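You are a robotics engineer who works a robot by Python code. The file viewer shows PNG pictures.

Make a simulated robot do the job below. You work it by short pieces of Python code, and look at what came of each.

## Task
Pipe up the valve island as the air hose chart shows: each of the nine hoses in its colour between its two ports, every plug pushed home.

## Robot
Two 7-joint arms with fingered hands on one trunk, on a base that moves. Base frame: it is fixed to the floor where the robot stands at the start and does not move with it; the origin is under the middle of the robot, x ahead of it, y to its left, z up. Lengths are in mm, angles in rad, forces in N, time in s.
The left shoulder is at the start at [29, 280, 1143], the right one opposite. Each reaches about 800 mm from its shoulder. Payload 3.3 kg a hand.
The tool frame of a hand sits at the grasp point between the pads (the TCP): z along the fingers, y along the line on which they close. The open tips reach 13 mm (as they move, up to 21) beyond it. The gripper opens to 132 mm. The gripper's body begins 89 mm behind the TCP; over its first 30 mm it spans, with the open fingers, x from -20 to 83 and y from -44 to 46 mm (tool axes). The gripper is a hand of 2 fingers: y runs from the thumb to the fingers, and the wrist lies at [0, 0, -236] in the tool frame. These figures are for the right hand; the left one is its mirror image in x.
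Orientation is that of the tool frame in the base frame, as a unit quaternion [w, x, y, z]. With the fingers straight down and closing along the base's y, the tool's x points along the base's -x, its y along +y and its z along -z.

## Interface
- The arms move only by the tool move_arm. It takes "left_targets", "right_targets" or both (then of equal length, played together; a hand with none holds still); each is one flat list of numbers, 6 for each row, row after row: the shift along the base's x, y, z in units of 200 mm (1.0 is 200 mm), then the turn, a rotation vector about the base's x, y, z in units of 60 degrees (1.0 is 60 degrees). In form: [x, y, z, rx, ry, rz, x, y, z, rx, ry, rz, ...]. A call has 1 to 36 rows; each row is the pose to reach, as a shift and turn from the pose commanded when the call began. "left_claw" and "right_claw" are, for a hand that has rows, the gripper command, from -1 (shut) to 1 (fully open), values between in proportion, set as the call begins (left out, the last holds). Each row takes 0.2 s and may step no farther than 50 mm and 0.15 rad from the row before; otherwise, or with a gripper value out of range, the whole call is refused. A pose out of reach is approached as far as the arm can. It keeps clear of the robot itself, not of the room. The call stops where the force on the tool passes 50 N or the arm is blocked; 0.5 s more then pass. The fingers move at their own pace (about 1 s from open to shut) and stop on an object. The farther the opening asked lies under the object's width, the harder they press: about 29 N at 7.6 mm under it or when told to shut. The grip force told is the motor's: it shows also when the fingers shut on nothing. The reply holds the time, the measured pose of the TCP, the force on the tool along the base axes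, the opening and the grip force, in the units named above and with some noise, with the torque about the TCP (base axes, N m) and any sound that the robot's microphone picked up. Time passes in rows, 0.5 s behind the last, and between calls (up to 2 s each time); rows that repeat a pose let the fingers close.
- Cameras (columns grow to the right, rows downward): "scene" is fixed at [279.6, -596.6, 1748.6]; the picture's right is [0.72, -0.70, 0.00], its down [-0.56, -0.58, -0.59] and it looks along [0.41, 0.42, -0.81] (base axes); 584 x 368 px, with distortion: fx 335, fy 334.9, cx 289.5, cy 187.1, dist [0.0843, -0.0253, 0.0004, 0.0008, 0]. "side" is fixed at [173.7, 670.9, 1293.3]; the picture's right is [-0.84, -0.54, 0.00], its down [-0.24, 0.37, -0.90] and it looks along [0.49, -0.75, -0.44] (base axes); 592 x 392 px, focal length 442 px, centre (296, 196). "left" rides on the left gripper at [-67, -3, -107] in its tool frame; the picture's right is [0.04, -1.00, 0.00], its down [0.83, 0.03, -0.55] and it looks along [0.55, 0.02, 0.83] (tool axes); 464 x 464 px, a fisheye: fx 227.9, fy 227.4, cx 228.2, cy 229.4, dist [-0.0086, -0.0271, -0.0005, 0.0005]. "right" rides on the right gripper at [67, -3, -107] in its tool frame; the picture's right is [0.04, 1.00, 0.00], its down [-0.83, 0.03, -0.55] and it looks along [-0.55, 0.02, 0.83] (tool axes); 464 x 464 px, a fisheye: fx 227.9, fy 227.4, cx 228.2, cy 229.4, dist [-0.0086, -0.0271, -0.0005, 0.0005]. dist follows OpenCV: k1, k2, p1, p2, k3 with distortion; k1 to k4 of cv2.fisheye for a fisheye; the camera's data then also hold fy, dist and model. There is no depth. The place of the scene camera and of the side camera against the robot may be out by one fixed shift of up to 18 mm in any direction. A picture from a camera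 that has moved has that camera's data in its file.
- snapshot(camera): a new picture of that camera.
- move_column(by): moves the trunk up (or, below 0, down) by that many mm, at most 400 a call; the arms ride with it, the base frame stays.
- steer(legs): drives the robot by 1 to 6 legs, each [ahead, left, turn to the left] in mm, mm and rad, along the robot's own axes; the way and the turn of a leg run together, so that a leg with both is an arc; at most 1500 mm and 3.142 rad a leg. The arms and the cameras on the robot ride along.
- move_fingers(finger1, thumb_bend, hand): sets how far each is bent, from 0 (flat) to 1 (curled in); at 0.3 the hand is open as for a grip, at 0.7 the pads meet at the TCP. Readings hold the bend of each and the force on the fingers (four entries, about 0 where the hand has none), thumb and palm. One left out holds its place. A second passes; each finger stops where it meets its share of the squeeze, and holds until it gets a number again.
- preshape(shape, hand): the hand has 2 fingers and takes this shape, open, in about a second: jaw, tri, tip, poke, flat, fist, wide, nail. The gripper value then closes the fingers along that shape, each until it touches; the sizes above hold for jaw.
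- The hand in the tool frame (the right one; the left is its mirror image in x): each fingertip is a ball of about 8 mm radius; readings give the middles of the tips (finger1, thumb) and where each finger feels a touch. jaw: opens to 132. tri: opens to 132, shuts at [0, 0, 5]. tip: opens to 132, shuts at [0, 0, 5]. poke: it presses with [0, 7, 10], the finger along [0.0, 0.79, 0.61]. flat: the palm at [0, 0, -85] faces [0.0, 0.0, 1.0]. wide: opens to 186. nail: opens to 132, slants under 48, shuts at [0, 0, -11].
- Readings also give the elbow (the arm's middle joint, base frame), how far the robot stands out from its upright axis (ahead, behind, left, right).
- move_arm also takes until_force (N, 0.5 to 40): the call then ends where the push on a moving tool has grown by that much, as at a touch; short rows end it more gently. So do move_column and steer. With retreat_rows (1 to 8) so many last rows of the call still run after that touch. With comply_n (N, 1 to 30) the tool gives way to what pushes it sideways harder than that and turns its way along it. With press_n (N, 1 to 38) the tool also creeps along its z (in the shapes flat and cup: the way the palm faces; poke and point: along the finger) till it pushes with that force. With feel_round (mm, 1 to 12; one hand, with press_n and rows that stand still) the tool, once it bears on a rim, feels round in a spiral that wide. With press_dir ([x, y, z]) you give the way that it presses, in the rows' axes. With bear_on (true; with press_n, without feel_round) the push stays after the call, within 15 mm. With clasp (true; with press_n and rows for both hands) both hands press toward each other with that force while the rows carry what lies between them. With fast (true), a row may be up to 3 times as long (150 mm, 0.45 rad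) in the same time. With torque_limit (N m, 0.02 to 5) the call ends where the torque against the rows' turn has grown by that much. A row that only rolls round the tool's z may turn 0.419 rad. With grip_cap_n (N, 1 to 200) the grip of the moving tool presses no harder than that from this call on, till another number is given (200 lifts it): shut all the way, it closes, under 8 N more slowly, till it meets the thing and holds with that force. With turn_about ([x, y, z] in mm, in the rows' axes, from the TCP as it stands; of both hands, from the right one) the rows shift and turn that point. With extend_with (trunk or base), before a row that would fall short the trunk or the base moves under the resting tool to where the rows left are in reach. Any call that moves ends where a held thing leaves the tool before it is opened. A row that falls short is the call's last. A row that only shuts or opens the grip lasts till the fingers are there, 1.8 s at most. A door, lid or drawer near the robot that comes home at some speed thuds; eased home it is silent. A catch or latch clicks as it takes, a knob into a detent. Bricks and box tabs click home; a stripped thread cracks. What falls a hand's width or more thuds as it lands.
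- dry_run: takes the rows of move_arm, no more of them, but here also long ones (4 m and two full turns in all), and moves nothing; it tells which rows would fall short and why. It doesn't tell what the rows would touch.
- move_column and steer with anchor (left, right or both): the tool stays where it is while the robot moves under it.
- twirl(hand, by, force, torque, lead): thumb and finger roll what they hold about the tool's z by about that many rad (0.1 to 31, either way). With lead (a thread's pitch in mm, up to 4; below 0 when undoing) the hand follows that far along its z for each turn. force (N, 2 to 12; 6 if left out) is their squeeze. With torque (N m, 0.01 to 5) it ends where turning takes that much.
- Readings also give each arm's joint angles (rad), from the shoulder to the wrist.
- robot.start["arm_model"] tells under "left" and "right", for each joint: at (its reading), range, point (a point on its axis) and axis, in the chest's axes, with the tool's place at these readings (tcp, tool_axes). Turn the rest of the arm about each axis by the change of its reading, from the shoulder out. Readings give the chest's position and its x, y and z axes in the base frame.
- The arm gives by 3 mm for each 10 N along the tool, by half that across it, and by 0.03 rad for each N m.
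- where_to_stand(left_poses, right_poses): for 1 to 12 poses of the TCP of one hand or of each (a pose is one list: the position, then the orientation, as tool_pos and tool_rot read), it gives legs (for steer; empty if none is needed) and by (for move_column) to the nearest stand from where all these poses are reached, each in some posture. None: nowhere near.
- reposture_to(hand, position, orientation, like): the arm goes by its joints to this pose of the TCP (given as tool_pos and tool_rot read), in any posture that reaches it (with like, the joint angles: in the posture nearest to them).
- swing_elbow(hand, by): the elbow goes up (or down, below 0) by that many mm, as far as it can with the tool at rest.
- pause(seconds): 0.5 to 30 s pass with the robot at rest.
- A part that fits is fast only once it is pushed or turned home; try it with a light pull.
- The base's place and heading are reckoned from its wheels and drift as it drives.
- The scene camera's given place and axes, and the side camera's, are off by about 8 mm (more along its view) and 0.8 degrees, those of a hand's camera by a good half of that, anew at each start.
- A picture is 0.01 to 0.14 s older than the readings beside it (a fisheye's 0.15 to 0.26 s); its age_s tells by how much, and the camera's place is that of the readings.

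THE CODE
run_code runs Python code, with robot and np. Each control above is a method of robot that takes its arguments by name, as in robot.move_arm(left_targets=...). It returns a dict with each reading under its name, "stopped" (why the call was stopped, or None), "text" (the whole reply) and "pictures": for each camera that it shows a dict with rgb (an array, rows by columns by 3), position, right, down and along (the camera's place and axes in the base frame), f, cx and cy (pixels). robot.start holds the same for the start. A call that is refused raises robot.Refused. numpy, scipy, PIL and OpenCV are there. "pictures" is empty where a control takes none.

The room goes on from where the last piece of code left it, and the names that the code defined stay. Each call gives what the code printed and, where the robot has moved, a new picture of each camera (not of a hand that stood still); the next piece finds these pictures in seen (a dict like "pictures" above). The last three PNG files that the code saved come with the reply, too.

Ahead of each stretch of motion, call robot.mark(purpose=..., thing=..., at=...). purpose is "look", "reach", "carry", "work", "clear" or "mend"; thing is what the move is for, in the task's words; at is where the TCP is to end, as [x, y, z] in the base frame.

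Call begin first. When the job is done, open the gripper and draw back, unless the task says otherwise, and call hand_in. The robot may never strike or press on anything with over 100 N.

Request:
begin()

```text
The code runs in /workdir/runs/start0.
time: 0.0
left_tool_pos: [390.2, 126.4, 1142.8]
left_tool_rot: [-0.001, 0.0, 1.0, 0.001]
left_contact_force: [-0.5, 0.6, 0.6]
left_torque: [0.01, -0.01, -0.02]
left_grip_width: 132.2
left_gripper_force: 0.1
left_shape: jaw
left_bend: [0.3, 0.3]
left_finger forces: [0.0, 0.0, 0.1, 0.0, 0.0, 0.0]
left_fingertips: [[0.0, 74.0, 5.4], [-0.4, -74.5, 5.4]]
left_joint angles: [2.667, -0.12, -2.313, 1.173, -1.421, 1.267, -2.192]
left_elbow: [188.8, 222.6, 1384.7]
right_tool_pos: [288.2, -192.4, 1077.8]
right_tool_rot: [-0.001, 0.0, 1.0, 0.0]
right_contact_force: [-0.4, 0.1, 0.2]
right_torque: [-0.04, 0.01, -0.02]
right_grip_width: 131.9
right_gripper_force: 0.0
right_shape: jaw
right_bend: [0.3, 0.3]
right_finger forces: [0.0, 0.0, 0.0, 0.0, 0.0, 0.0]
right_fingertips: [[0.2, 74.0, 4.8], [0.3, -73.8, 4.3]]
right_joint angles: [2.524, 0.483, -1.688, 2.065, -1.459, 0.853, 1.583]
right_elbow: [198.1, -391.9, 1356.4]
trunk travel left (down, up): [-425.0, 336.0]
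robot x, y, heading: [1.3, 1.2, 0.003]
stands out: [481.0, 280.0, 337.0, 450.0]
chest position: [11.4, -0.8, 1143.3]
chest axes: [[0.999, 0.0, -0.0452], [0.0, 1.0, 0.0008], [0.0452, -0.0008, 0.999]]
at 0 s; pictures: scene, right, left, side
```

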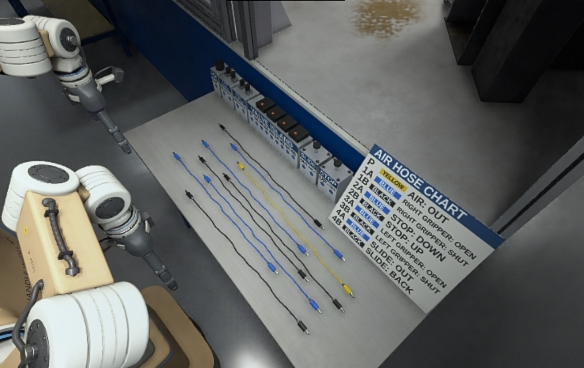

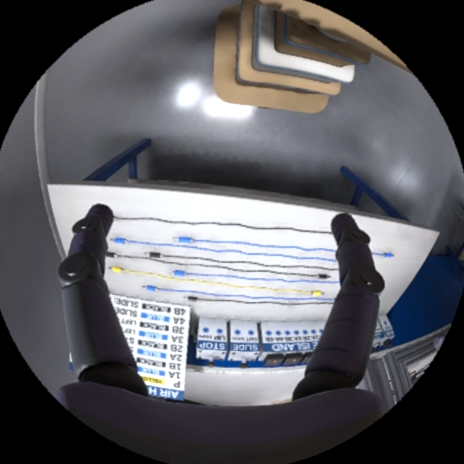

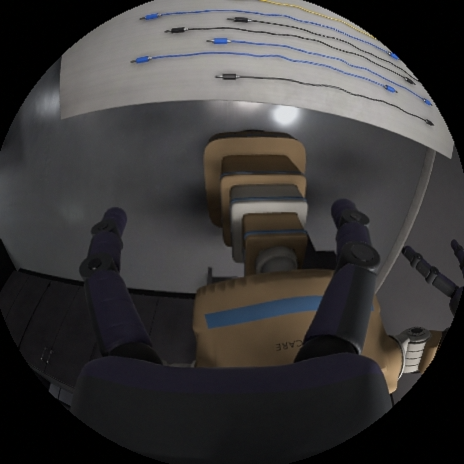

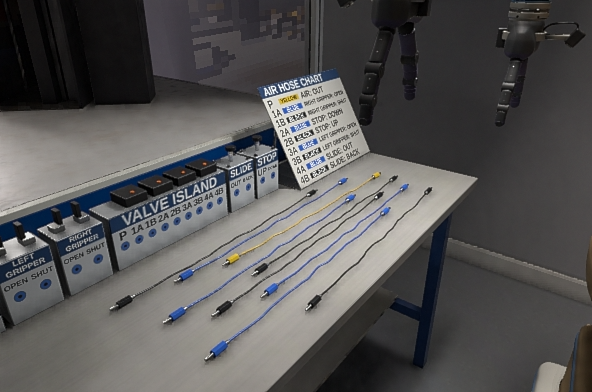

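```python
import numpy as np, cv2, json
from PIL import Image
st=robot.start
print(st.keys())
for k,p in st['pictures'].items():
    print(k,{a:(b if a!='rgb' else b.shape) for a,b in p.items()})
print(json.dumps(st['arm_model'],default=lambda o:np.array(o).tolist()))
def up(img,name,box=None,s=3):
    if box is not None:
        img=img[box[1]:box[3],box[0]:box[2]]
    im=cv2.resize(img,None,fx=s,fy=s,interpolation=cv2.INTER_CUBIC)
    Image.fromarray(im).save(name)
up(st['pictures']['scene']['rgb'],'scene.png',(110,40,510,368),4)
up(st['pictures']['side']['rgb'],'side.png',(0,50,490,392),3.5)
up(st['pictures']['right']['rgb'][::-1,::-1],'right.png',(0,40,464,320),3.5)
```

```text
dict_keys(['stopped', 'text', 'time', 'left_tool_pos', 'left_tool_rot', 'left_contact_force', 'left_torque', 'left_grip_width', 'left_gripper_force', 'left_shape', 'left_bend', 'left_finger forces', 'left_fingertips', 'left_joint angles', 'left_elbow', 'right_tool_pos', 'right_tool_rot', 'right_contact_force', 'right_torque', 'right_grip_width', 'right_gripper_force', 'right_shape', 'right_bend', 'right_finger forces', 'right_fingertips', 'right_joint angles', 'right_elbow', 'trunk travel left (down, up)', 'robot x, y, heading', 'stands out', 'chest position', 'chest axes', 'pictures', 'arm_model'])
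scene {'position': array([ 279.6, -596.6, 1748.6]), 'right': array([ 0.717 , -0.6971,  0.    ]), 'down': array([-0.5635, -0.5796, -0.5886]), 'along': array([ 0.4103,  0.422 , -0.8084]), 'f': 335.0, 'cx': 289.5, 'cy': 187.1, 'fy': 334.9, 'dist': array([ 0.0843, -0.0253,  0.0004,  0.0008,  0.    ]), 'model': 'radial', 'age_s': 0.104, 'rgb': (368, 584, 3)}
right {'position': array([ 220.9, -196.5, 1184.8]), 'right': array([-0.0405,  0.9992,  0.0012]), 'down': array([0.8336, 0.0331, 0.5514]), 'along': array([ 0.5509,  0.0234, -0.8343]), 'f': 227.9, 'cx': 228.2, 'cy': 229.4, 'fy': 227.4, 'dist': array([-0.0086, -0.0271, -0.0005,  0.0005]), 'model': 'fisheye', 'age_s': 0.174, 'rgb': (464, 464, 3)}
left {'position': array([ 456.1,  122.9, 1249.6]), 'right': array([-0.0419, -0.9992, -0.0027]), 'down': array([-0.8322,  0.0334,  0.5534]), 'along': array([-0.5528,  0.0255, -0.8329]), 'f': 227.9, 'cx': 228.2, 'cy': 229.4, 'fy': 227.4, 'dist': array([-0.0086, -0.0271, -0.0005,  0.0005]), 'model': 'fisheye', 'age_s': 0.247, 'rgb': (464, 464, 3)}
side {'position': array([ 173.7,  670.9, 1293.3]), 'right': array([-0.8401, -0.5425,  0.    ]), 'down': array([-0.2386,  0.3694, -0.8981]), 'along': array([ 0.4872, -0.7545, -0.4398]), 'f': 441.5, 'cx': 296.0, 'cy': 196.0, 'age_s': 0.099, 'rgb': (392, 592, 3)}
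{"left": {"at": [2.66774, -0.11973, -2.31274, 1.17321, -1.42105, 1.26781, -2.19196], "range": [[-1.15192, 2.96706], [-0.40143, 2.56563], [-2.56563, 2.56563], [0.03491, 2.51327], [-1.46608, 1.46608], [-2.00713, 2.00713], [-3.00197, 3.00197]], "point": [[16.2, 215.0, 0.7], [16.2, 281.1, 0.6], [55.5, 270.7, 77.9], [163.2, 225.8, 247.5], [306.0, 87.9, 272.5], [361.9, 127.2, 253.9], [364.5, 127.2, 199.0]], "axis": [[0.0, -1.0, 0.0008], [-0.8913, 0.0004, 0.4534], [-0.4502, 0.1187, -0.885], [0.6937, 0.6706, -0.2629], [-0.1974, -0.1741, -0.9648], [-0.5814, 0.8131, -0.0278], [-0.0472, 0.0004, 0.9989]], "slides": [false, false, false, false, false, false, false], "tcp": [373.0, 127.2, 17.9], "tool_axes": [[-0.9989, -0.0001, -0.0472], [-0.0001, 1.0, -0.0004], [0.0472, -0.0004, -0.9989]]}, "right": {"at": [2.52427, 0.48311, -1.68808, 2.06438, -1.45875, 0.85434, 1.58266], "range": [[-1.15192, 2.96706], [-0.40143, 2.56563], [-2.56563, 2.56563], [0.03491, 2.51327], [-1.46608, 1.46608], [-2.00713, 2.00713], [-3.00197, 3.00197]], "point": [[16.2, -213.3, 1.0], [16.2, -279.3, 1.0], [60.8, -319.9, 64.3], [175.0, -389.5, 220.7], [207.7, -192.4, 228.8], [263.2, -191.8, 184.9], [265.8, -191.9, 130.0]], "axis": [[0.0, -1.0, 0.0008], [0.8174, -0.0005, -0.5761], [0.5102, -0.464, 0.7242], [-0.7804, 0.1041, 0.6165], [0.6205, 0.0082, 0.7842], [-0.0112, 0.9999, -0.0016], [0.047, -0.0011, -0.9989]], "slides": [false, false, false, false, false, false, false], "tcp": [274.3, -192.1, -51.2], "tool_axes": [[-0.9989, 0.0006, -0.047], [0.0006, 1.0, -0.0011], [0.047, -0.0011, -0.9989]]}}
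at 0 s; pictures: scene.png, side.png, right.png
```

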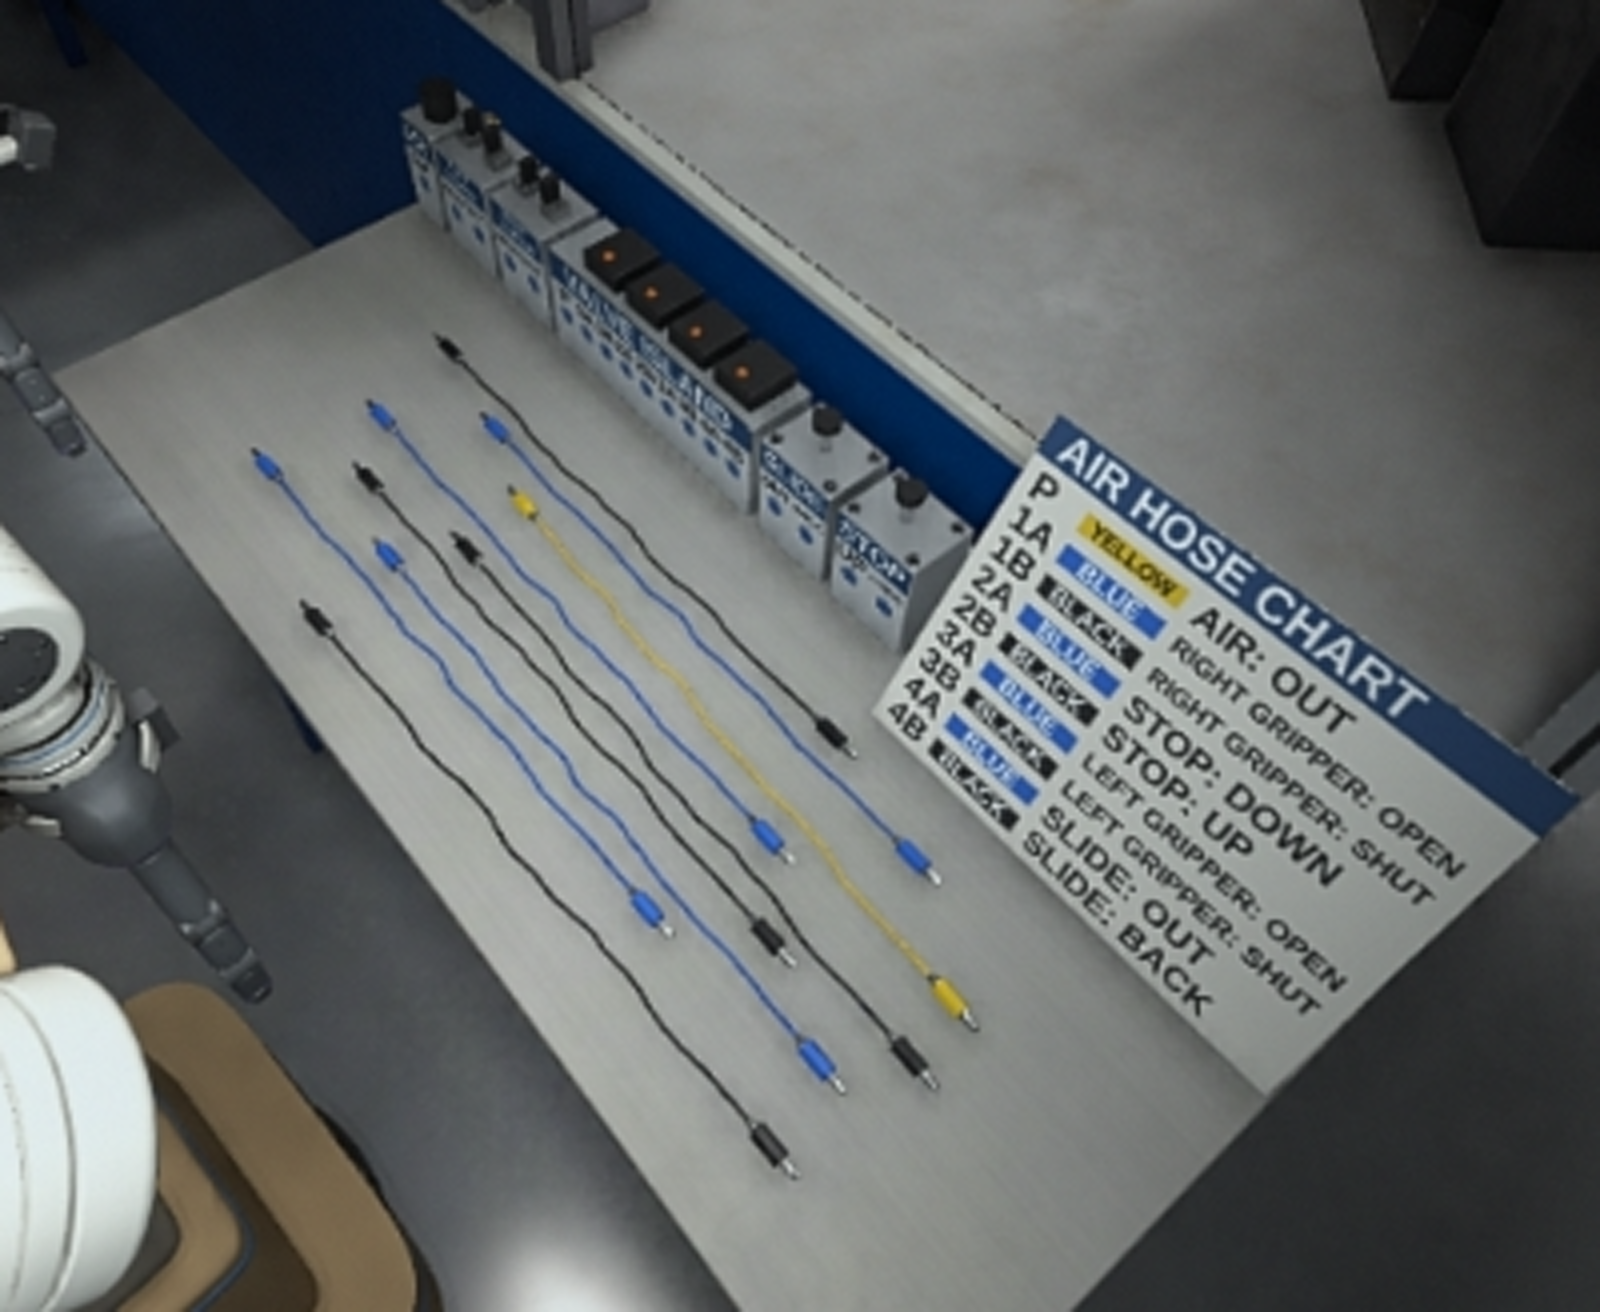

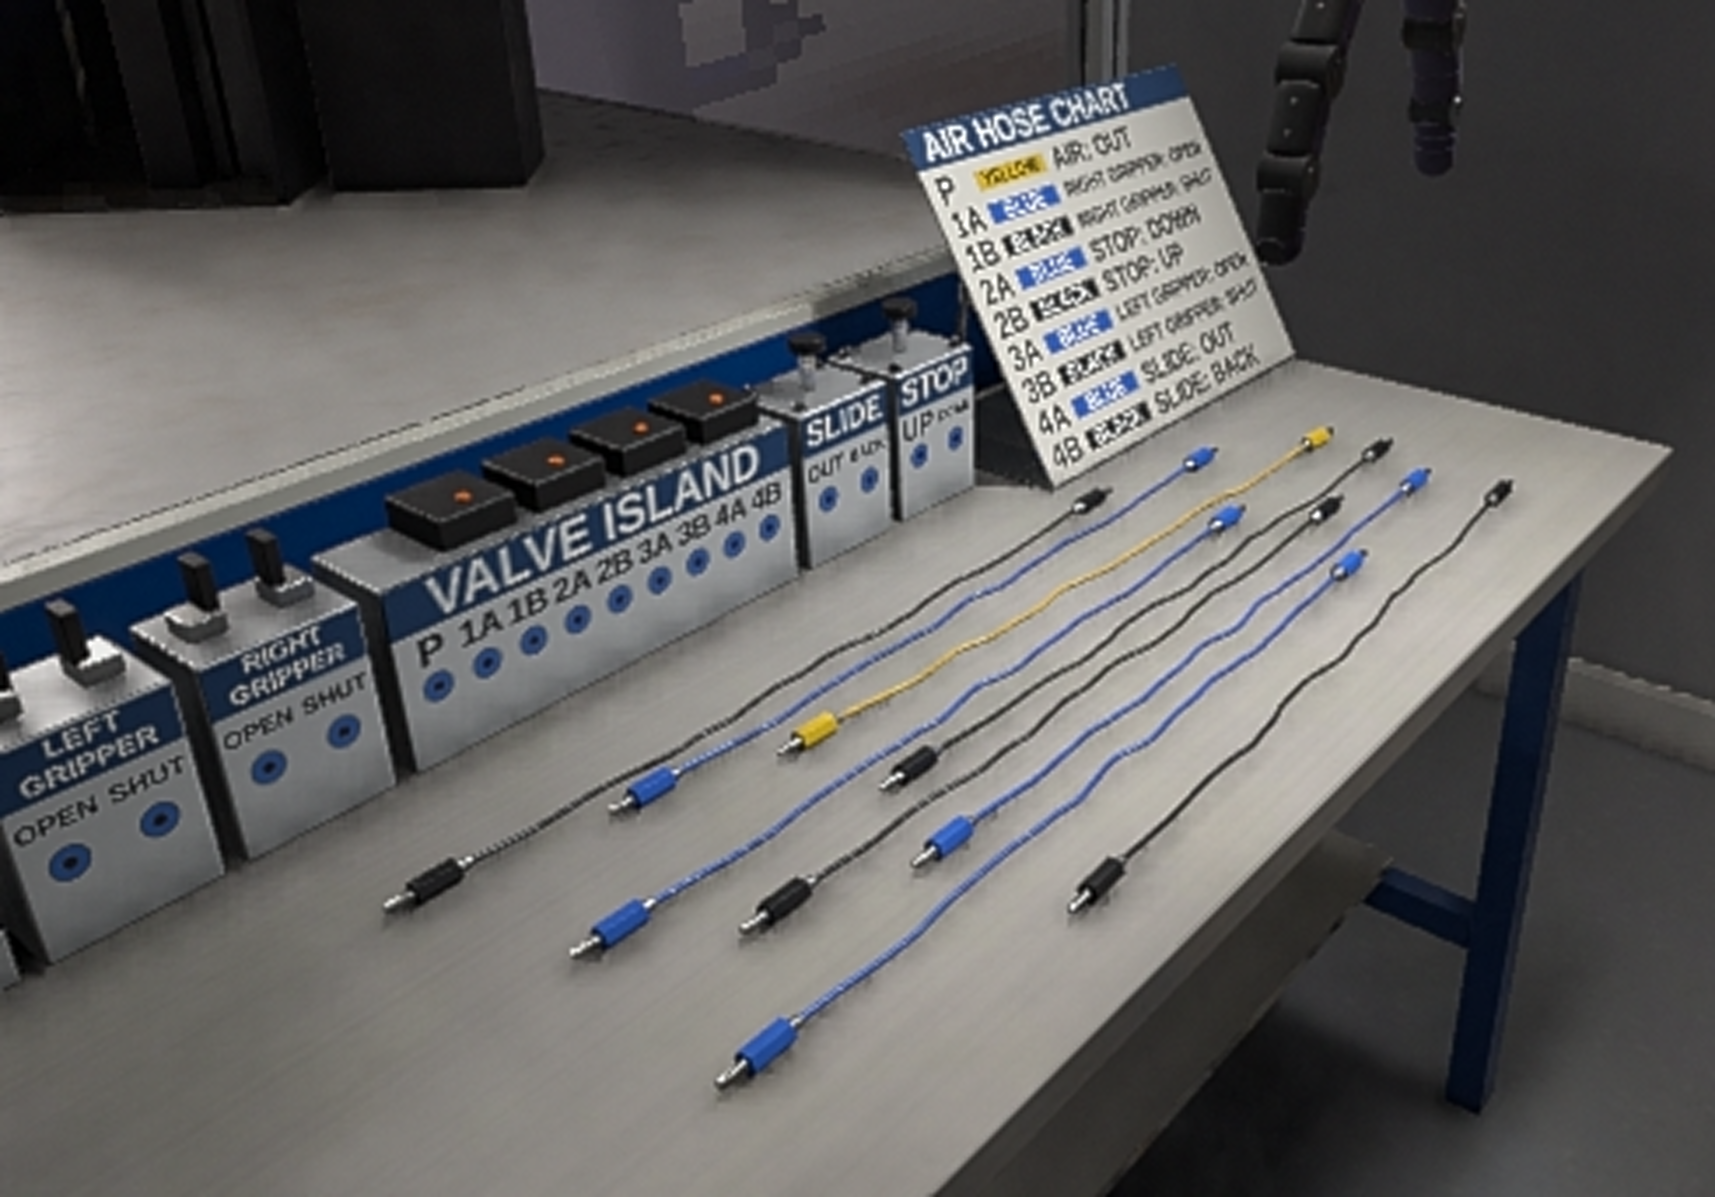

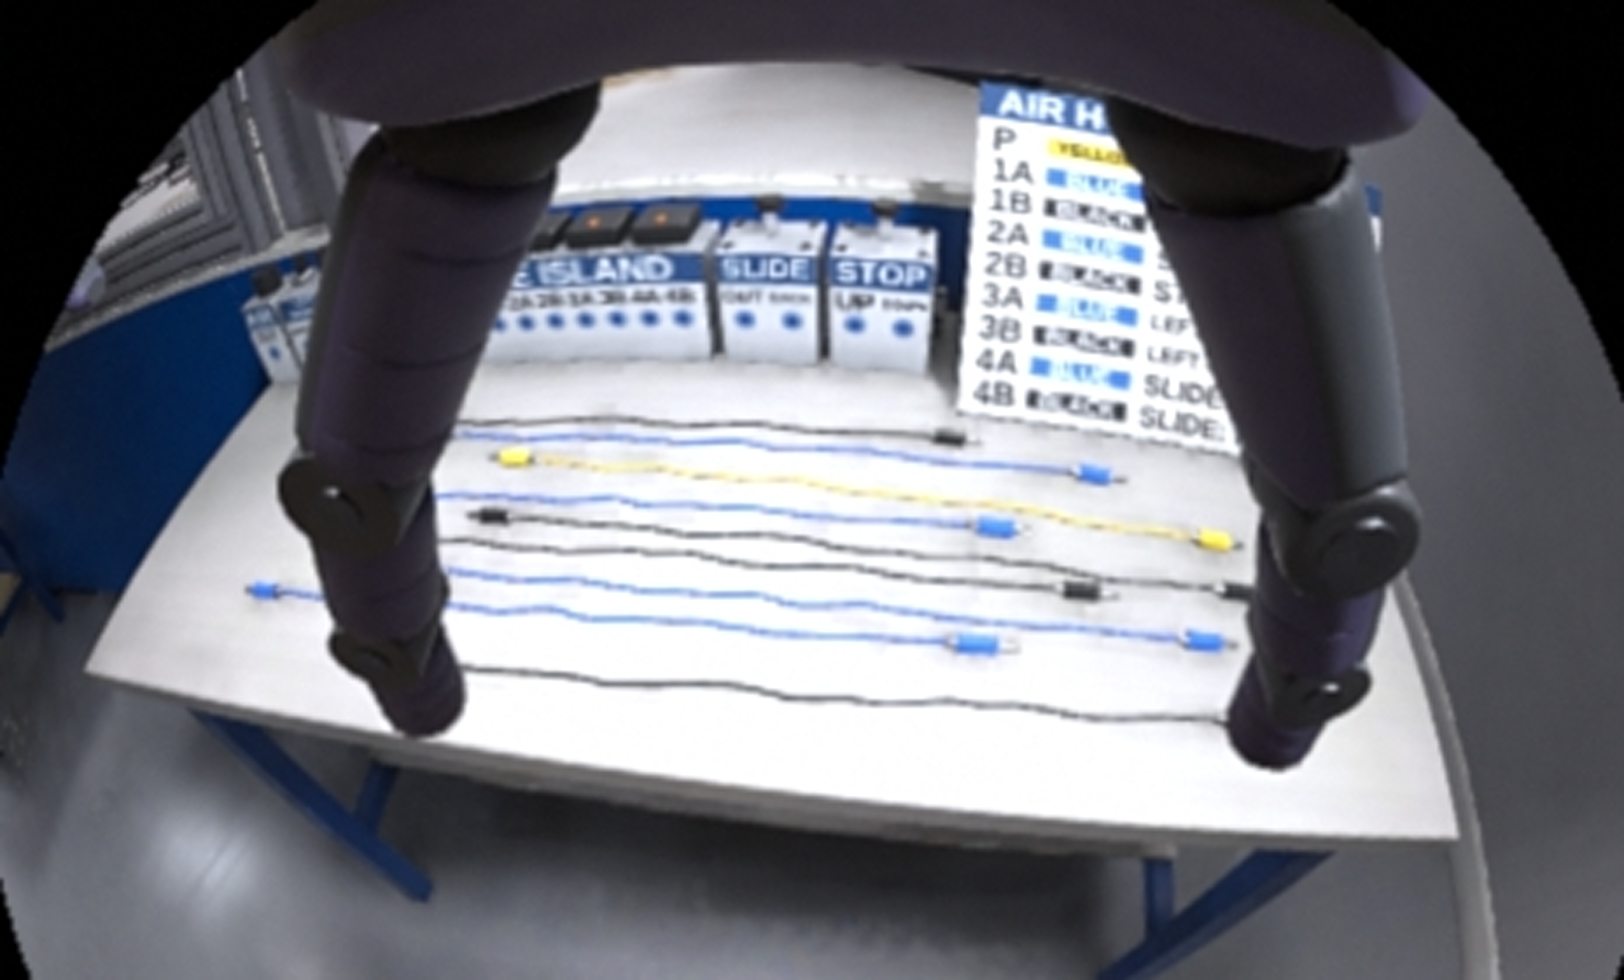

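```python
from scipy.spatial.transform import Rotation as Rot
from scipy.optimize import least_squares
np.set_printoptions(precision=2,suppress=True,linewidth=160)
def snap(cam,n=4):
    ps=[robot.snapshot(camera=cam) for _ in range(n)]
    pp=[p['pictures'][cam] for p in ps]
    d=dict(pp[-1]); d['rgb']=np.clip(np.mean([p['rgb'].astype(float) for p in pp],0)+.5,0,255).astype(np.uint8)
    for k in ['position','right','down','along']:
        d[k]=np.mean([p[k] for p in pp],0)
    d['read']=ps[-1]
    d['cam']=cam
    return d
r=robot.snapshot(camera='side'); print(r.keys()); print(r['text'])
S0={c:snap(c,8) for c in ['scene','side','right','left']}
def grid(img,name,box,s,step=10):
    im=cv2.resize(img[box[1]:box[3],box[0]:box[2]],None,fx=s,fy=s,interpolation=cv2.INTER_CUBIC).copy()
    for x in range((box[0]//step+1)*step,box[2],step):
        X=int((x-box[0]+.5)*s); cv2.line(im,(X,0),(X,8),(255,0,0),1)
        if x%(2*step)==0: cv2.putText(im,str(x),(X-12,20),0,0.4,(255,60,60),1)
    for y in range((box[1]//step+1)*step,box[3],step):
        Y=int((y-box[1]+.5)*s); cv2.line(im,(0,Y),(8,Y),(255,0,0),1)
        if y%(2*step)==0: cv2.putText(im,str(y),(10,Y+4),0,0.4,(255,60,60),1)
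    Image.fromarray(im).save(name)
grid(S0['scene']['rgb'],'a.png',(200,50,360,210),8)
grid(S0['side']['rgb'],'b.png',(0,130,300,370),5)
grid(S0['left']['rgb'],'c.png',(100,0,464,150),4)
```

```text
dict_keys(['stopped', 'text', 'taken', 'pictures'])
taken
at 0 s; pictures: a.png, b.png, c.png
```

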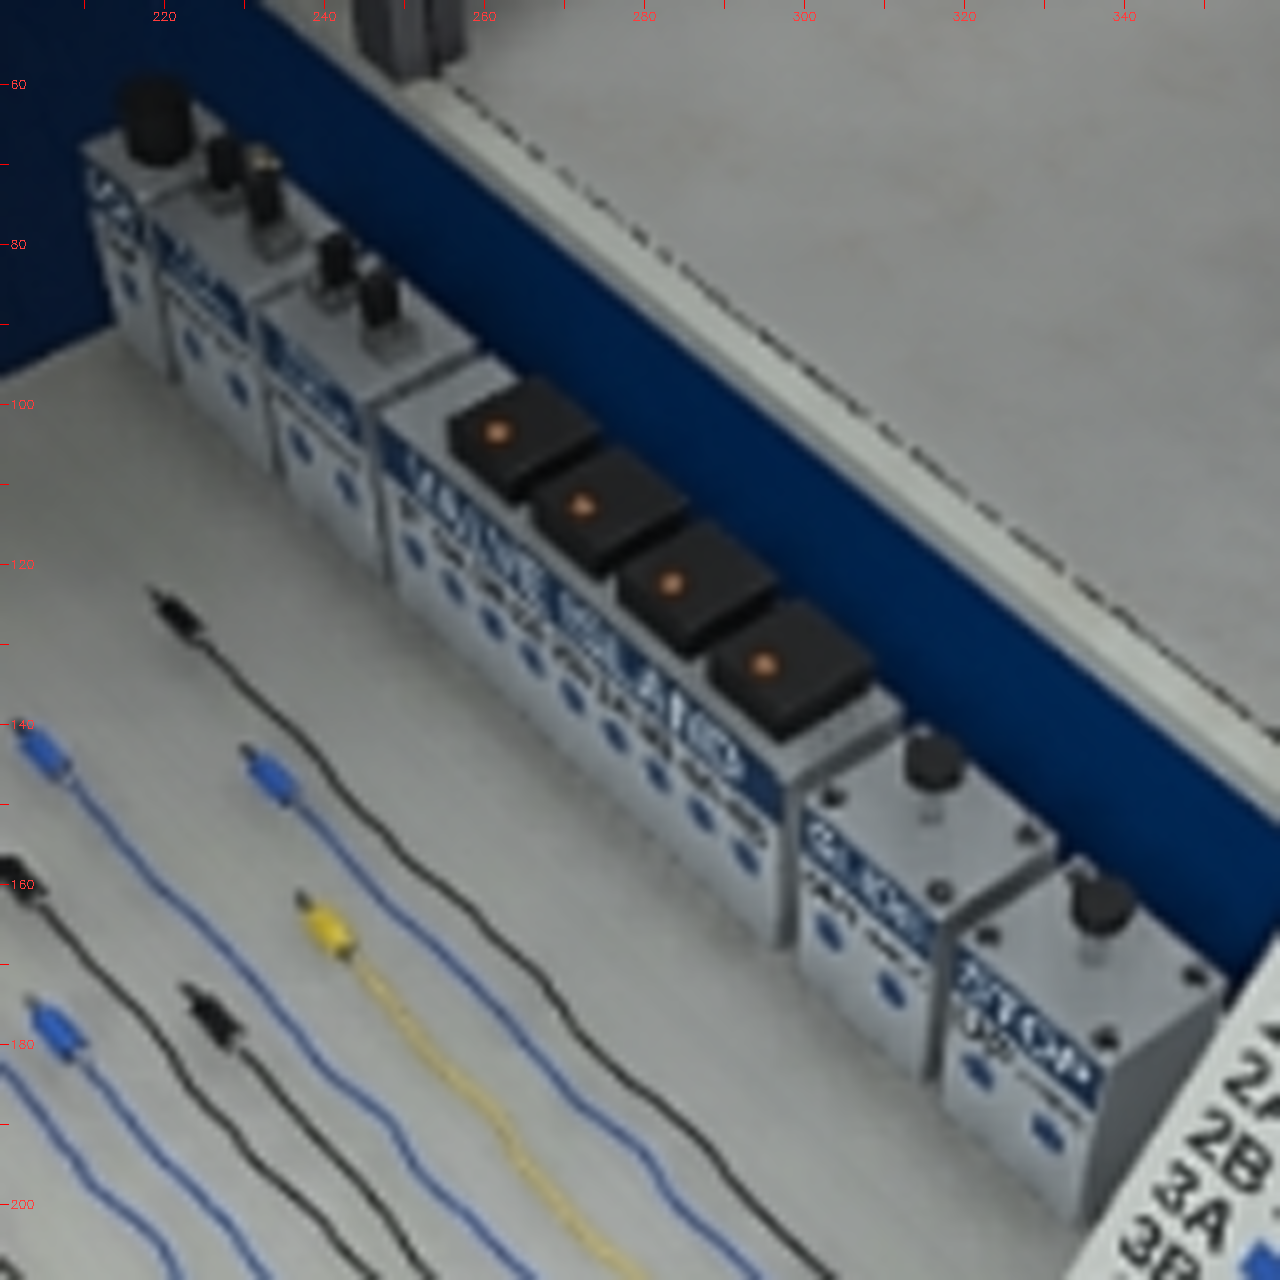

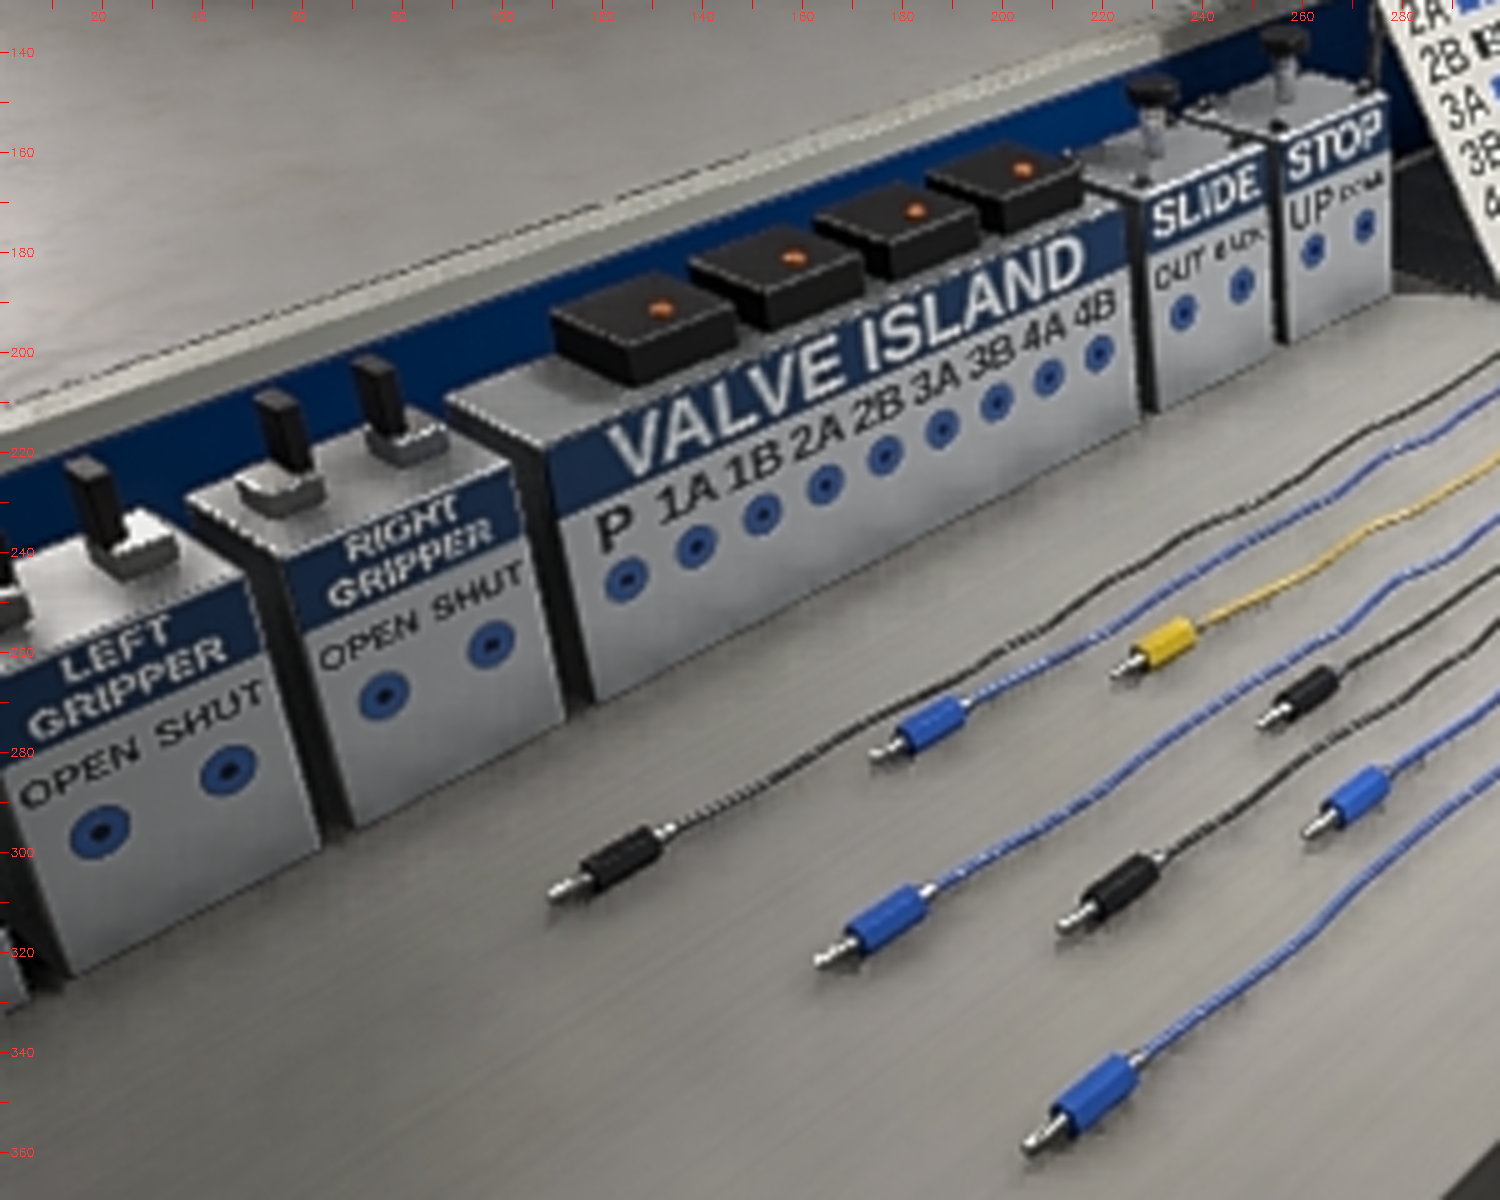

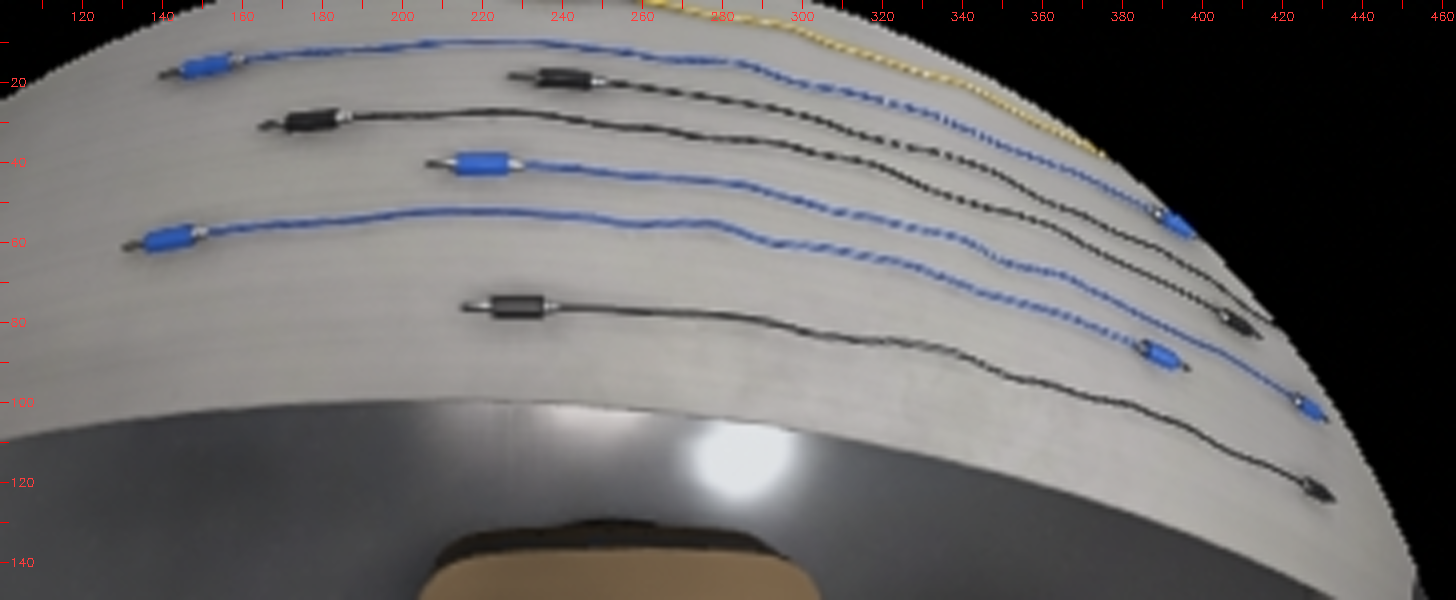

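```python
def Rc(p): return np.array([p['right'],p['down'],p['along']],float)  # world->cam
def orth(R):
    u,s,v=np.linalg.svd(R); return u@v
def proj_cam(p,Xc):
    Xc=np.atleast_2d(Xc); f=p['f']; fy=p.get('fy',f); m=p.get('model',None)
    if m=='fisheye':
        r=np.hypot(Xc[:,0],Xc[:,1]); th=np.arctan2(r,Xc[:,2]); k=p['dist']
        td=th*(1+k[0]*th**2+k[1]*th**4+k[2]*th**6+k[3]*th**8); s=td/np.maximum(r,1e-9)
        x=Xc[:,0]*s;y=Xc[:,1]*s
    else:
        x=Xc[:,0]/Xc[:,2];y=Xc[:,1]/Xc[:,2]
        if m=='radial':
            k1,k2,p1,p2,k3=p['dist']; r2=x*x+y*y; g=1+k1*r2+k2*r2*r2+k3*r2**3
            x,y=x*g+2*p1*x*y+p2*(r2+2*x*x), y*g+p1*(r2+2*y*y)+2*p2*x*y
    return np.stack([f*x+p['cx'],fy*y+p['cy']],1)
def proj(p,X):
    return proj_cam(p,(np.atleast_2d(X)-p['position'])@orth(Rc(p)).T)
def ray_cam(p,uv):
    uv=np.atleast_2d(np.array(uv,float)); f=p['f']; fy=p.get('fy',f); m=p.get('model',None)
    x=(uv[:,0]-p['cx'])/f; y=(uv[:,1]-p['cy'])/fy
    if m=='fisheye':
        td=np.hypot(x,y); th=td.copy(); k=p['dist']
        for _ in range(30):
            g=th*(1+k[0]*th**2+k[1]*th**4+k[2]*th**6+k[3]*th**8)-td
            th=th-g/(1+3*k[0]*th**2+5*k[1]*th**4+7*k[2]*th**6+9*k[3]*th**8)
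        s=np.sin(th)/np.maximum(td,1e-9); d=np.stack([x*s,y*s,np.cos(th)],1)
    else:
        if m=='radial':
            K=np.array([[f,0,p['cx']],[0,fy,p['cy']],[0,0,1]])
            q=cv2.undistortPointsIter(uv[:,None,:],K,np.array(p['dist']),None,None,(3,50,1e-9))[:,0]; x,y=q[:,0],q[:,1]
        d=np.stack([x,y,np.ones_like(x)],1); d/=np.linalg.norm(d,axis=1)[:,None]
    return d
def ray(p,uv): return ray_cam(p,uv)@orth(Rc(p))
def tri(obs):
    A=np.zeros((3,3));b=np.zeros(3)
    for p,uv in obs:
        d=ray(p,uv)[0]; M=np.eye(3)-np.outer(d,d); A+=M; b+=M@p['position']
    return np.linalg.solve(A,b)
def onplane(p,uv,z,n=(0,0,1)):
    n=np.array(n,float); d=ray(p,uv); t=(z-p['position']@n)/(d@n); return p['position']+d*t[:,None]
PN=['AIR','LO','LS','RO','RS','P','1A','1B','2A','2B','3A','3B','4A','4B','SO','SB','SU','SD']
a=[(128,289),(193,346),(237,386),(300,444),(347,488),(414,549),(453,585),(492,622),(532,659),(573,696),(615,735),(657,775),(701,815),(745,856),(828,935),(892,990),(979,1073),(1048,1134)]
b=[None,(100,831),(228,770),(384,696),(491,644),(627,579),(697,546),(762,514),(825,485),(884,456),(942,429),(996,403),(1048,378),(1099,353),(1183,313),(1242,285),(1314,250),(1365,226)]
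O={c:{} for c in S0}
for n,u,v in zip(PN,a,b):
    O['scene'][n]=(200+u[0]/8-.5,50+u[1]/8-.5)
    if v: O['side'][n]=(v[0]/5-.5,130+v[1]/5-.5)
# right picture (flipped, box y0=40, s=3.5)
def fr(X,Y): return (463-(X/3.5-.5),463-(40+Y/3.5-.5))
for n,u in {'AIR':(274,353),'2A':(526,322),'2B':(555,321),'3A':(586,320),'3B':(617,319),'4A':(650,319),'4B':(683,318),'SO':(745,320),'SB':(792,322),'SU':(854,325),'SD':(903,328)}.items(): pass
# plugs: hoses numbered from the blocks towards the robot
HC=['black','blue','yellow','blue','black','black','blue','blue','black']
sl=[(449,348),(494,428),(524,503),(381,416),(467,548),(369,478),(390,556),(266,465),(317,619)]
sr=[(832,734),(914,859),(950,998),(767,836),(909,1057),(769,937),(818,1060),(648,908),(769,1145)]
dl=[(436,880),(653,785),(815,729),(622,922),(915,765),(785,899),(950,837),(767,1045),(1103,877)]
dr=[(1091,499),(1201,459),(1318,437),(1228,518),(1377,449),(1327,509),(1415,481),(1349,564),(1499,491)]
for i in range(9):
    for e,s_,d_ in (('L',sl,dl),('R',sr,dr)):
        O['scene'][f'h{i}{e}']=(110+s_[i][0]/4-.5,40+s_[i][1]/4-.5)
        O['side'][f'h{i}{e}']=(d_[i][0]/3.5-.5,50+d_[i][1]/3.5-.5)
for n,u in {'h3L':(206,67),'h4L':(565,78),'h5L':(312,121),'h6L':(482,164),'h7L':(169,238),'h8L':(517,306),'h3R':(1178,223),'h5R':(1239,322),'h6R':(1312,408),'h7R':(1163,356),'h8R':(1318,489)}.items():
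    O['left'][n]=(100+u[0]/4-.5,u[1]/4-.5)
for n,u in {'h0R':(951,437),'h1R':(1095,474),'h2R':(1215,540),'h3R':(996,527),'h5R':(1081,590),'h6R':(1205,641),'h7R':(977,644),'h2L':(515,458),'h4L':(493,516),'h7L':(264,591)}.items():
    O['right'][n]=fr(*u)
for n,u in {'AIR':(274,353),'2A':(526,322),'2B':(555,321),'3A':(586,320),'3B':(617,319),'4A':(650,319),'4B':(683,318),'SO':(745,320),'SB':(792,322),'SU':(854,325),'SD':(903,328)}.items():
    O['right'][n]=fr(*u)
names=sorted(set(sum([list(o) for o in O.values()],[])),key=lambda n:(PN.index(n) if n in PN else 99,n))
X0={}
for n in names:
    ob=[(S0[c],O[c][n]) for c in O if n in O[c]]
    X0[n]=tri(ob); print(n,X0[n],[ (p['cam'],np.round(proj(p,X0[n])[0]-uv,1).tolist()) for p,uv in ob])
```

```text
AIR [905.1  493.04 812.77] [('scene', [2.6, 2.0]), ('right', [2.7, 0.3])]
LO [886.01 428.54 824.27] [('scene', [-0.3, 1.7]), ('side', [-3.5, -2.7])]
LS [882.18 386.89 824.56] [('scene', [-0.3, 1.8]), ('side', [-3.5, -2.7])]
RO [878.08 330.62 823.5 ] [('scene', [-0.4, 1.8]), ('side', [-3.2, -2.5])]
RS [874.32 288.64 823.55] [('scene', [-0.4, 1.7]), ('side', [-2.9, -2.4])]
P [869.28 230.99 823.67] [('scene', [-0.5, 1.8]), ('side', [-2.9, -2.3])]
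1A [866.78 198.77 823.14] [('scene', [-0.5, 1.8]), ('side', [-2.8, -2.3])]
1B [864.26 166.89 822.77] [('scene', [-0.5, 1.7]), ('side', [-2.5, -2.1])]
2A [866.71 127.79 816.98] [('scene', [1.8, 3.0]), ('side', [-1.2, -2.0]), ('right', [3.2, 0.4])]
2B [863.97  95.94 816.9 ] [('scene', [1.7, 3.0]), ('side', [-1.1, -1.8]), ('right', [3.2, 0.5])]
3A [860.96  63.4  816.71] [('scene', [1.7, 3.1]), ('side', [-1.0, -1.9]), ('right', [3.3, 0.6])]
3B [857.86  31.55 816.8 ] [('scene', [1.7, 3.0]), ('side', [-0.8, -1.8]), ('right', [3.3, 0.5])]
4A [855.14  -0.75 816.55] [('scene', [1.6, 3.0]), ('side', [-0.7, -1.7]), ('right', [3.4, 0.6])]
4B [851.57 -32.9  817.59] [('scene', [1.6, 3.0]), ('side', [-0.7, -1.8]), ('right', [3.3, 0.5])]
SO [846.26 -90.64 816.85] [('scene', [1.5, 2.8]), ('side', [-0.4, -1.6]), ('right', [3.3, 0.6])]
SB [ 842.51 -132.86  817.26] [('scene', [1.3, 3.1]), ('side', [-0.6, -1.7]), ('right', [3.3, 0.8])]
SU [ 837.21 -188.55  817.41] [('scene', [1.2, 2.7]), ('side', [-0.4, -1.6]), ('right', [3.0, 0.6])]
SD [ 833.95 -230.83  817.6 ] [('scene', [1.1, 2.8]), ('side', [-0.4, -1.8]), ('right', [3.1, 0.5])]
h0L [777.11 313.51 782.49] [('scene', [-0.5, 1.8]), ('side', [-3.4, -2.6])]
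h0R [ 731.99 -269.18  775.84] [('scene', [1.1, 2.7]), ('side', [-0.3, -1.8]), ('right', [3.4, 0.4])]
h1L [741.2  196.21 783.21] [('scene', [-0.6, 1.6]), ('side', [-2.8, -2.0])]
h1R [ 696.79 -386.54  775.16] [('scene', [0.7, 2.4]), ('side', [-0.4, -1.9]), ('right', [2.7, -0.1])]
h2L [706.63  95.71 776.01] [('scene', [1.8, 3.3]), ('side', [-1.4, -1.9]), ('right', [3.8, 0.6])]
h2R [ 631.26 -475.07  777.89] [('scene', [0.4, 2.6]), ('side', [-0.4, -1.7]), ('right', [2.6, 0.2])]
h3L [674.24 280.11 781.12] [('scene', [0.6, 2.3]), ('side', [-1.7, -3.5]), ('left', [-3.3, 1.1])]
h3R [ 630.32 -294.28  773.72] [('scene', [1.2, 2.3]), ('side', [-1.9, -1.1]), ('right', [4.3, 0.0]), ('left', [2.0, 2.0])]
h4L [636.59  91.91 775.4 ] [('scene', [1.8, 3.1]), ('side', [-2.0, -2.2]), ('right', [3.8, 0.5]), ('left', [0.0, 0.6])]
h4R [ 580.75 -476.55  774.2 ] [('scene', [-0.6, 1.1]), ('side', [-1.1, -0.5])]
h5L [618.95 223.47 781.34] [('scene', [0.5, 2.3]), ('side', [-2.2, -3.7]), ('left', [-3.2, 1.3])]
h5R [ 574.03 -351.17  772.04] [('scene', [1.1, 2.0]), ('side', [-2.1, -0.8]), ('right', [4.1, -0.3]), ('left', [2.1, 2.3])]
h6L [579.27 138.46 780.19] [('scene', [0.2, 1.7]), ('side', [-2.7, -3.1]), ('left', [-1.9, 1.4])]
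h6R [ 535.09 -438.13  771.74] [('scene', [1.1, 2.1]), ('side', [-1.9, -0.7]), ('right', [4.2, -0.2]), ('left', [1.8, 2.5])]
h7L [564.09 300.23 774.5 ] [('scene', [2.6, 3.2]), ('side', [-2.9, -2.9]), ('right', [2.9, 0.5]), ('left', [-1.5, 1.6])]
h7R [ 523.43 -272.32  773.51] [('scene', [1.2, 2.2]), ('side', [-2.3, -0.8]), ('right', [4.6, 0.0]), ('left', [2.1, 2.4])]
h8L [494.41 124.84 781.46] [('scene', [0.6, 1.5]), ('side', [-3.7, -3.1]), ('left', [-1.7, 2.9])]
h8R [ 471.95 -447.25  770.41] [('scene', [0.1, -0.0]), ('side', [-2.8, 0.9]), ('left', [1.1, 2.6])]
at 0 s; pictures: none, as the robot has not moved
```

```python
def adj(p,d):
    q=dict(p); R=orth(Rc(p))@Rot.from_rotvec(d[3:]).as_matrix().T
    q['right'],q['down'],q['along']=R; q['position']=p['position']+d[:3]; return q
cams=['scene','side','right','left']
sig={'scene':[12]*3+[.012]*3,'side':[12]*3+[.012]*3,'right':[3]*3+[.006]*3,'left':[3]*3+[.006]*3}
def res(x):
    r=[];P={}
    for i,c in enumerate(cams):
        d=x[6*i:6*i+6]; P[c]=adj(S0[c],d); r+=list(d/np.array(sig[c]))
    X=dict(zip(names,x[24:].reshape(-1,3)))
    for c in cams:
        ns=list(O[c]); r+=list(((proj(P[c],np.array([X[n] for n in ns]))-np.array([O[c][n] for n in ns]))/0.3).ravel())
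    z=np.array([X[n][2] for n in names if n[0]=='h']); r+=list((z-z.mean())/0.2)
    z=np.array([X[n][2] for n in PN]); r+=list((z-z.mean())/0.2)
    return np.array(r)
x0=np.r_[np.zeros(24),np.array([X0[n] for n in names]).ravel()]
so=least_squares(res,x0,x_scale='jac'); print(so.cost,len(so.fun))
for i,c in enumerate(cams): print(c,so.x[6*i:6*i+3],np.degrees(so.x[6*i+3:6*i+6]))
C0={c:adj(S0[c],so.x[6*i:6*i+6]) for i,c in enumerate(cams)}
X1=dict(zip(names,so.x[24:].reshape(-1,3)))
for n in names: print(n,X1[n])
Pp=np.array([X1[n] for n in PN]); print(np.linalg.norm(np.diff(Pp,axis=0),axis=1)); print(np.polyfit(Pp[:,1],Pp[:,0],1))
grid(S0['left']['rgb'],'a.png',(150,110,400,380),4)
grid(S0['right']['rgb'],'b.png',(30,0,464,260),3.5)
im=np.clip((S0['side']['rgb']/255.)**0.6*255,0,255).astype(np.uint8)
grid(im,'c.png',(250,0,592,392),3)
```

```text
30.52857940527598 266
scene [10.43 -7.67 -4.38] [-0.63  0.48  0.06]
side [ 12.02   2.07 -17.57] [-0.56 -0.14 -0.31]
right [-0.23  0.61 -2.54] [0.13 0.25 0.15]
left [-1.18 -0.26  3.91] [-0.39  0.27 -0.06]
AIR [898.42 479.19 804.54]
LO [895.18 419.36 804.51]
LS [891.62 377.31 804.53]
RO [887.09 320.93 804.5 ]
RS [883.81 278.55 804.52]
P [878.99 220.25 804.55]
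1A [876.28 187.87 804.53]
1B [873.96 155.77 804.54]
2A [871.32 123.59 804.52]
2B [868.89  91.61 804.52]
3A [866.06  58.98 804.5 ]
3B [863.38  26.99 804.51]
4A [860.87  -5.49 804.49]
4B [858.1  -37.98 804.56]
SO [853.03 -96.08 804.51]
SB [ 849.65 -138.84  804.54]
SU [ 844.93 -195.09  804.56]
SD [ 842.05 -237.95  804.56]
h0L [786.09 303.39 762.72]
h0R [ 739.8  -277.1   762.72]
h1L [751.5  184.51 762.82]
h1R [ 704.68 -396.22  762.69]
h2L [711.83  91.47 762.77]
h2R [ 640.19 -487.4   762.82]
h3L [681.41 275.18 762.77]
h3R [ 635.2  -304.53  762.77]
h4L [640.68  87.57 762.71]
h4R [ 587.83 -493.34  762.74]
h5L [625.49 217.75 762.72]
h5R [ 578.02 -361.84  762.69]
h6L [584.99 131.25 762.67]
h6R [ 538.76 -450.24  762.72]
h7L [566.48 298.21 762.74]
h7R [ 527.03 -282.22  762.76]
h8L [499.   117.   762.79]
h8R [ 474.71 -464.73  762.7 ]
[59.91 42.19 56.57 42.5  58.5  32.49 32.18 32.29 32.07 32.76 32.1  32.58 32.61 58.32 42.89 56.45 42.95]
[  0.08 861.13]
at 0 s; pictures: a.png, b.png, c.png
```

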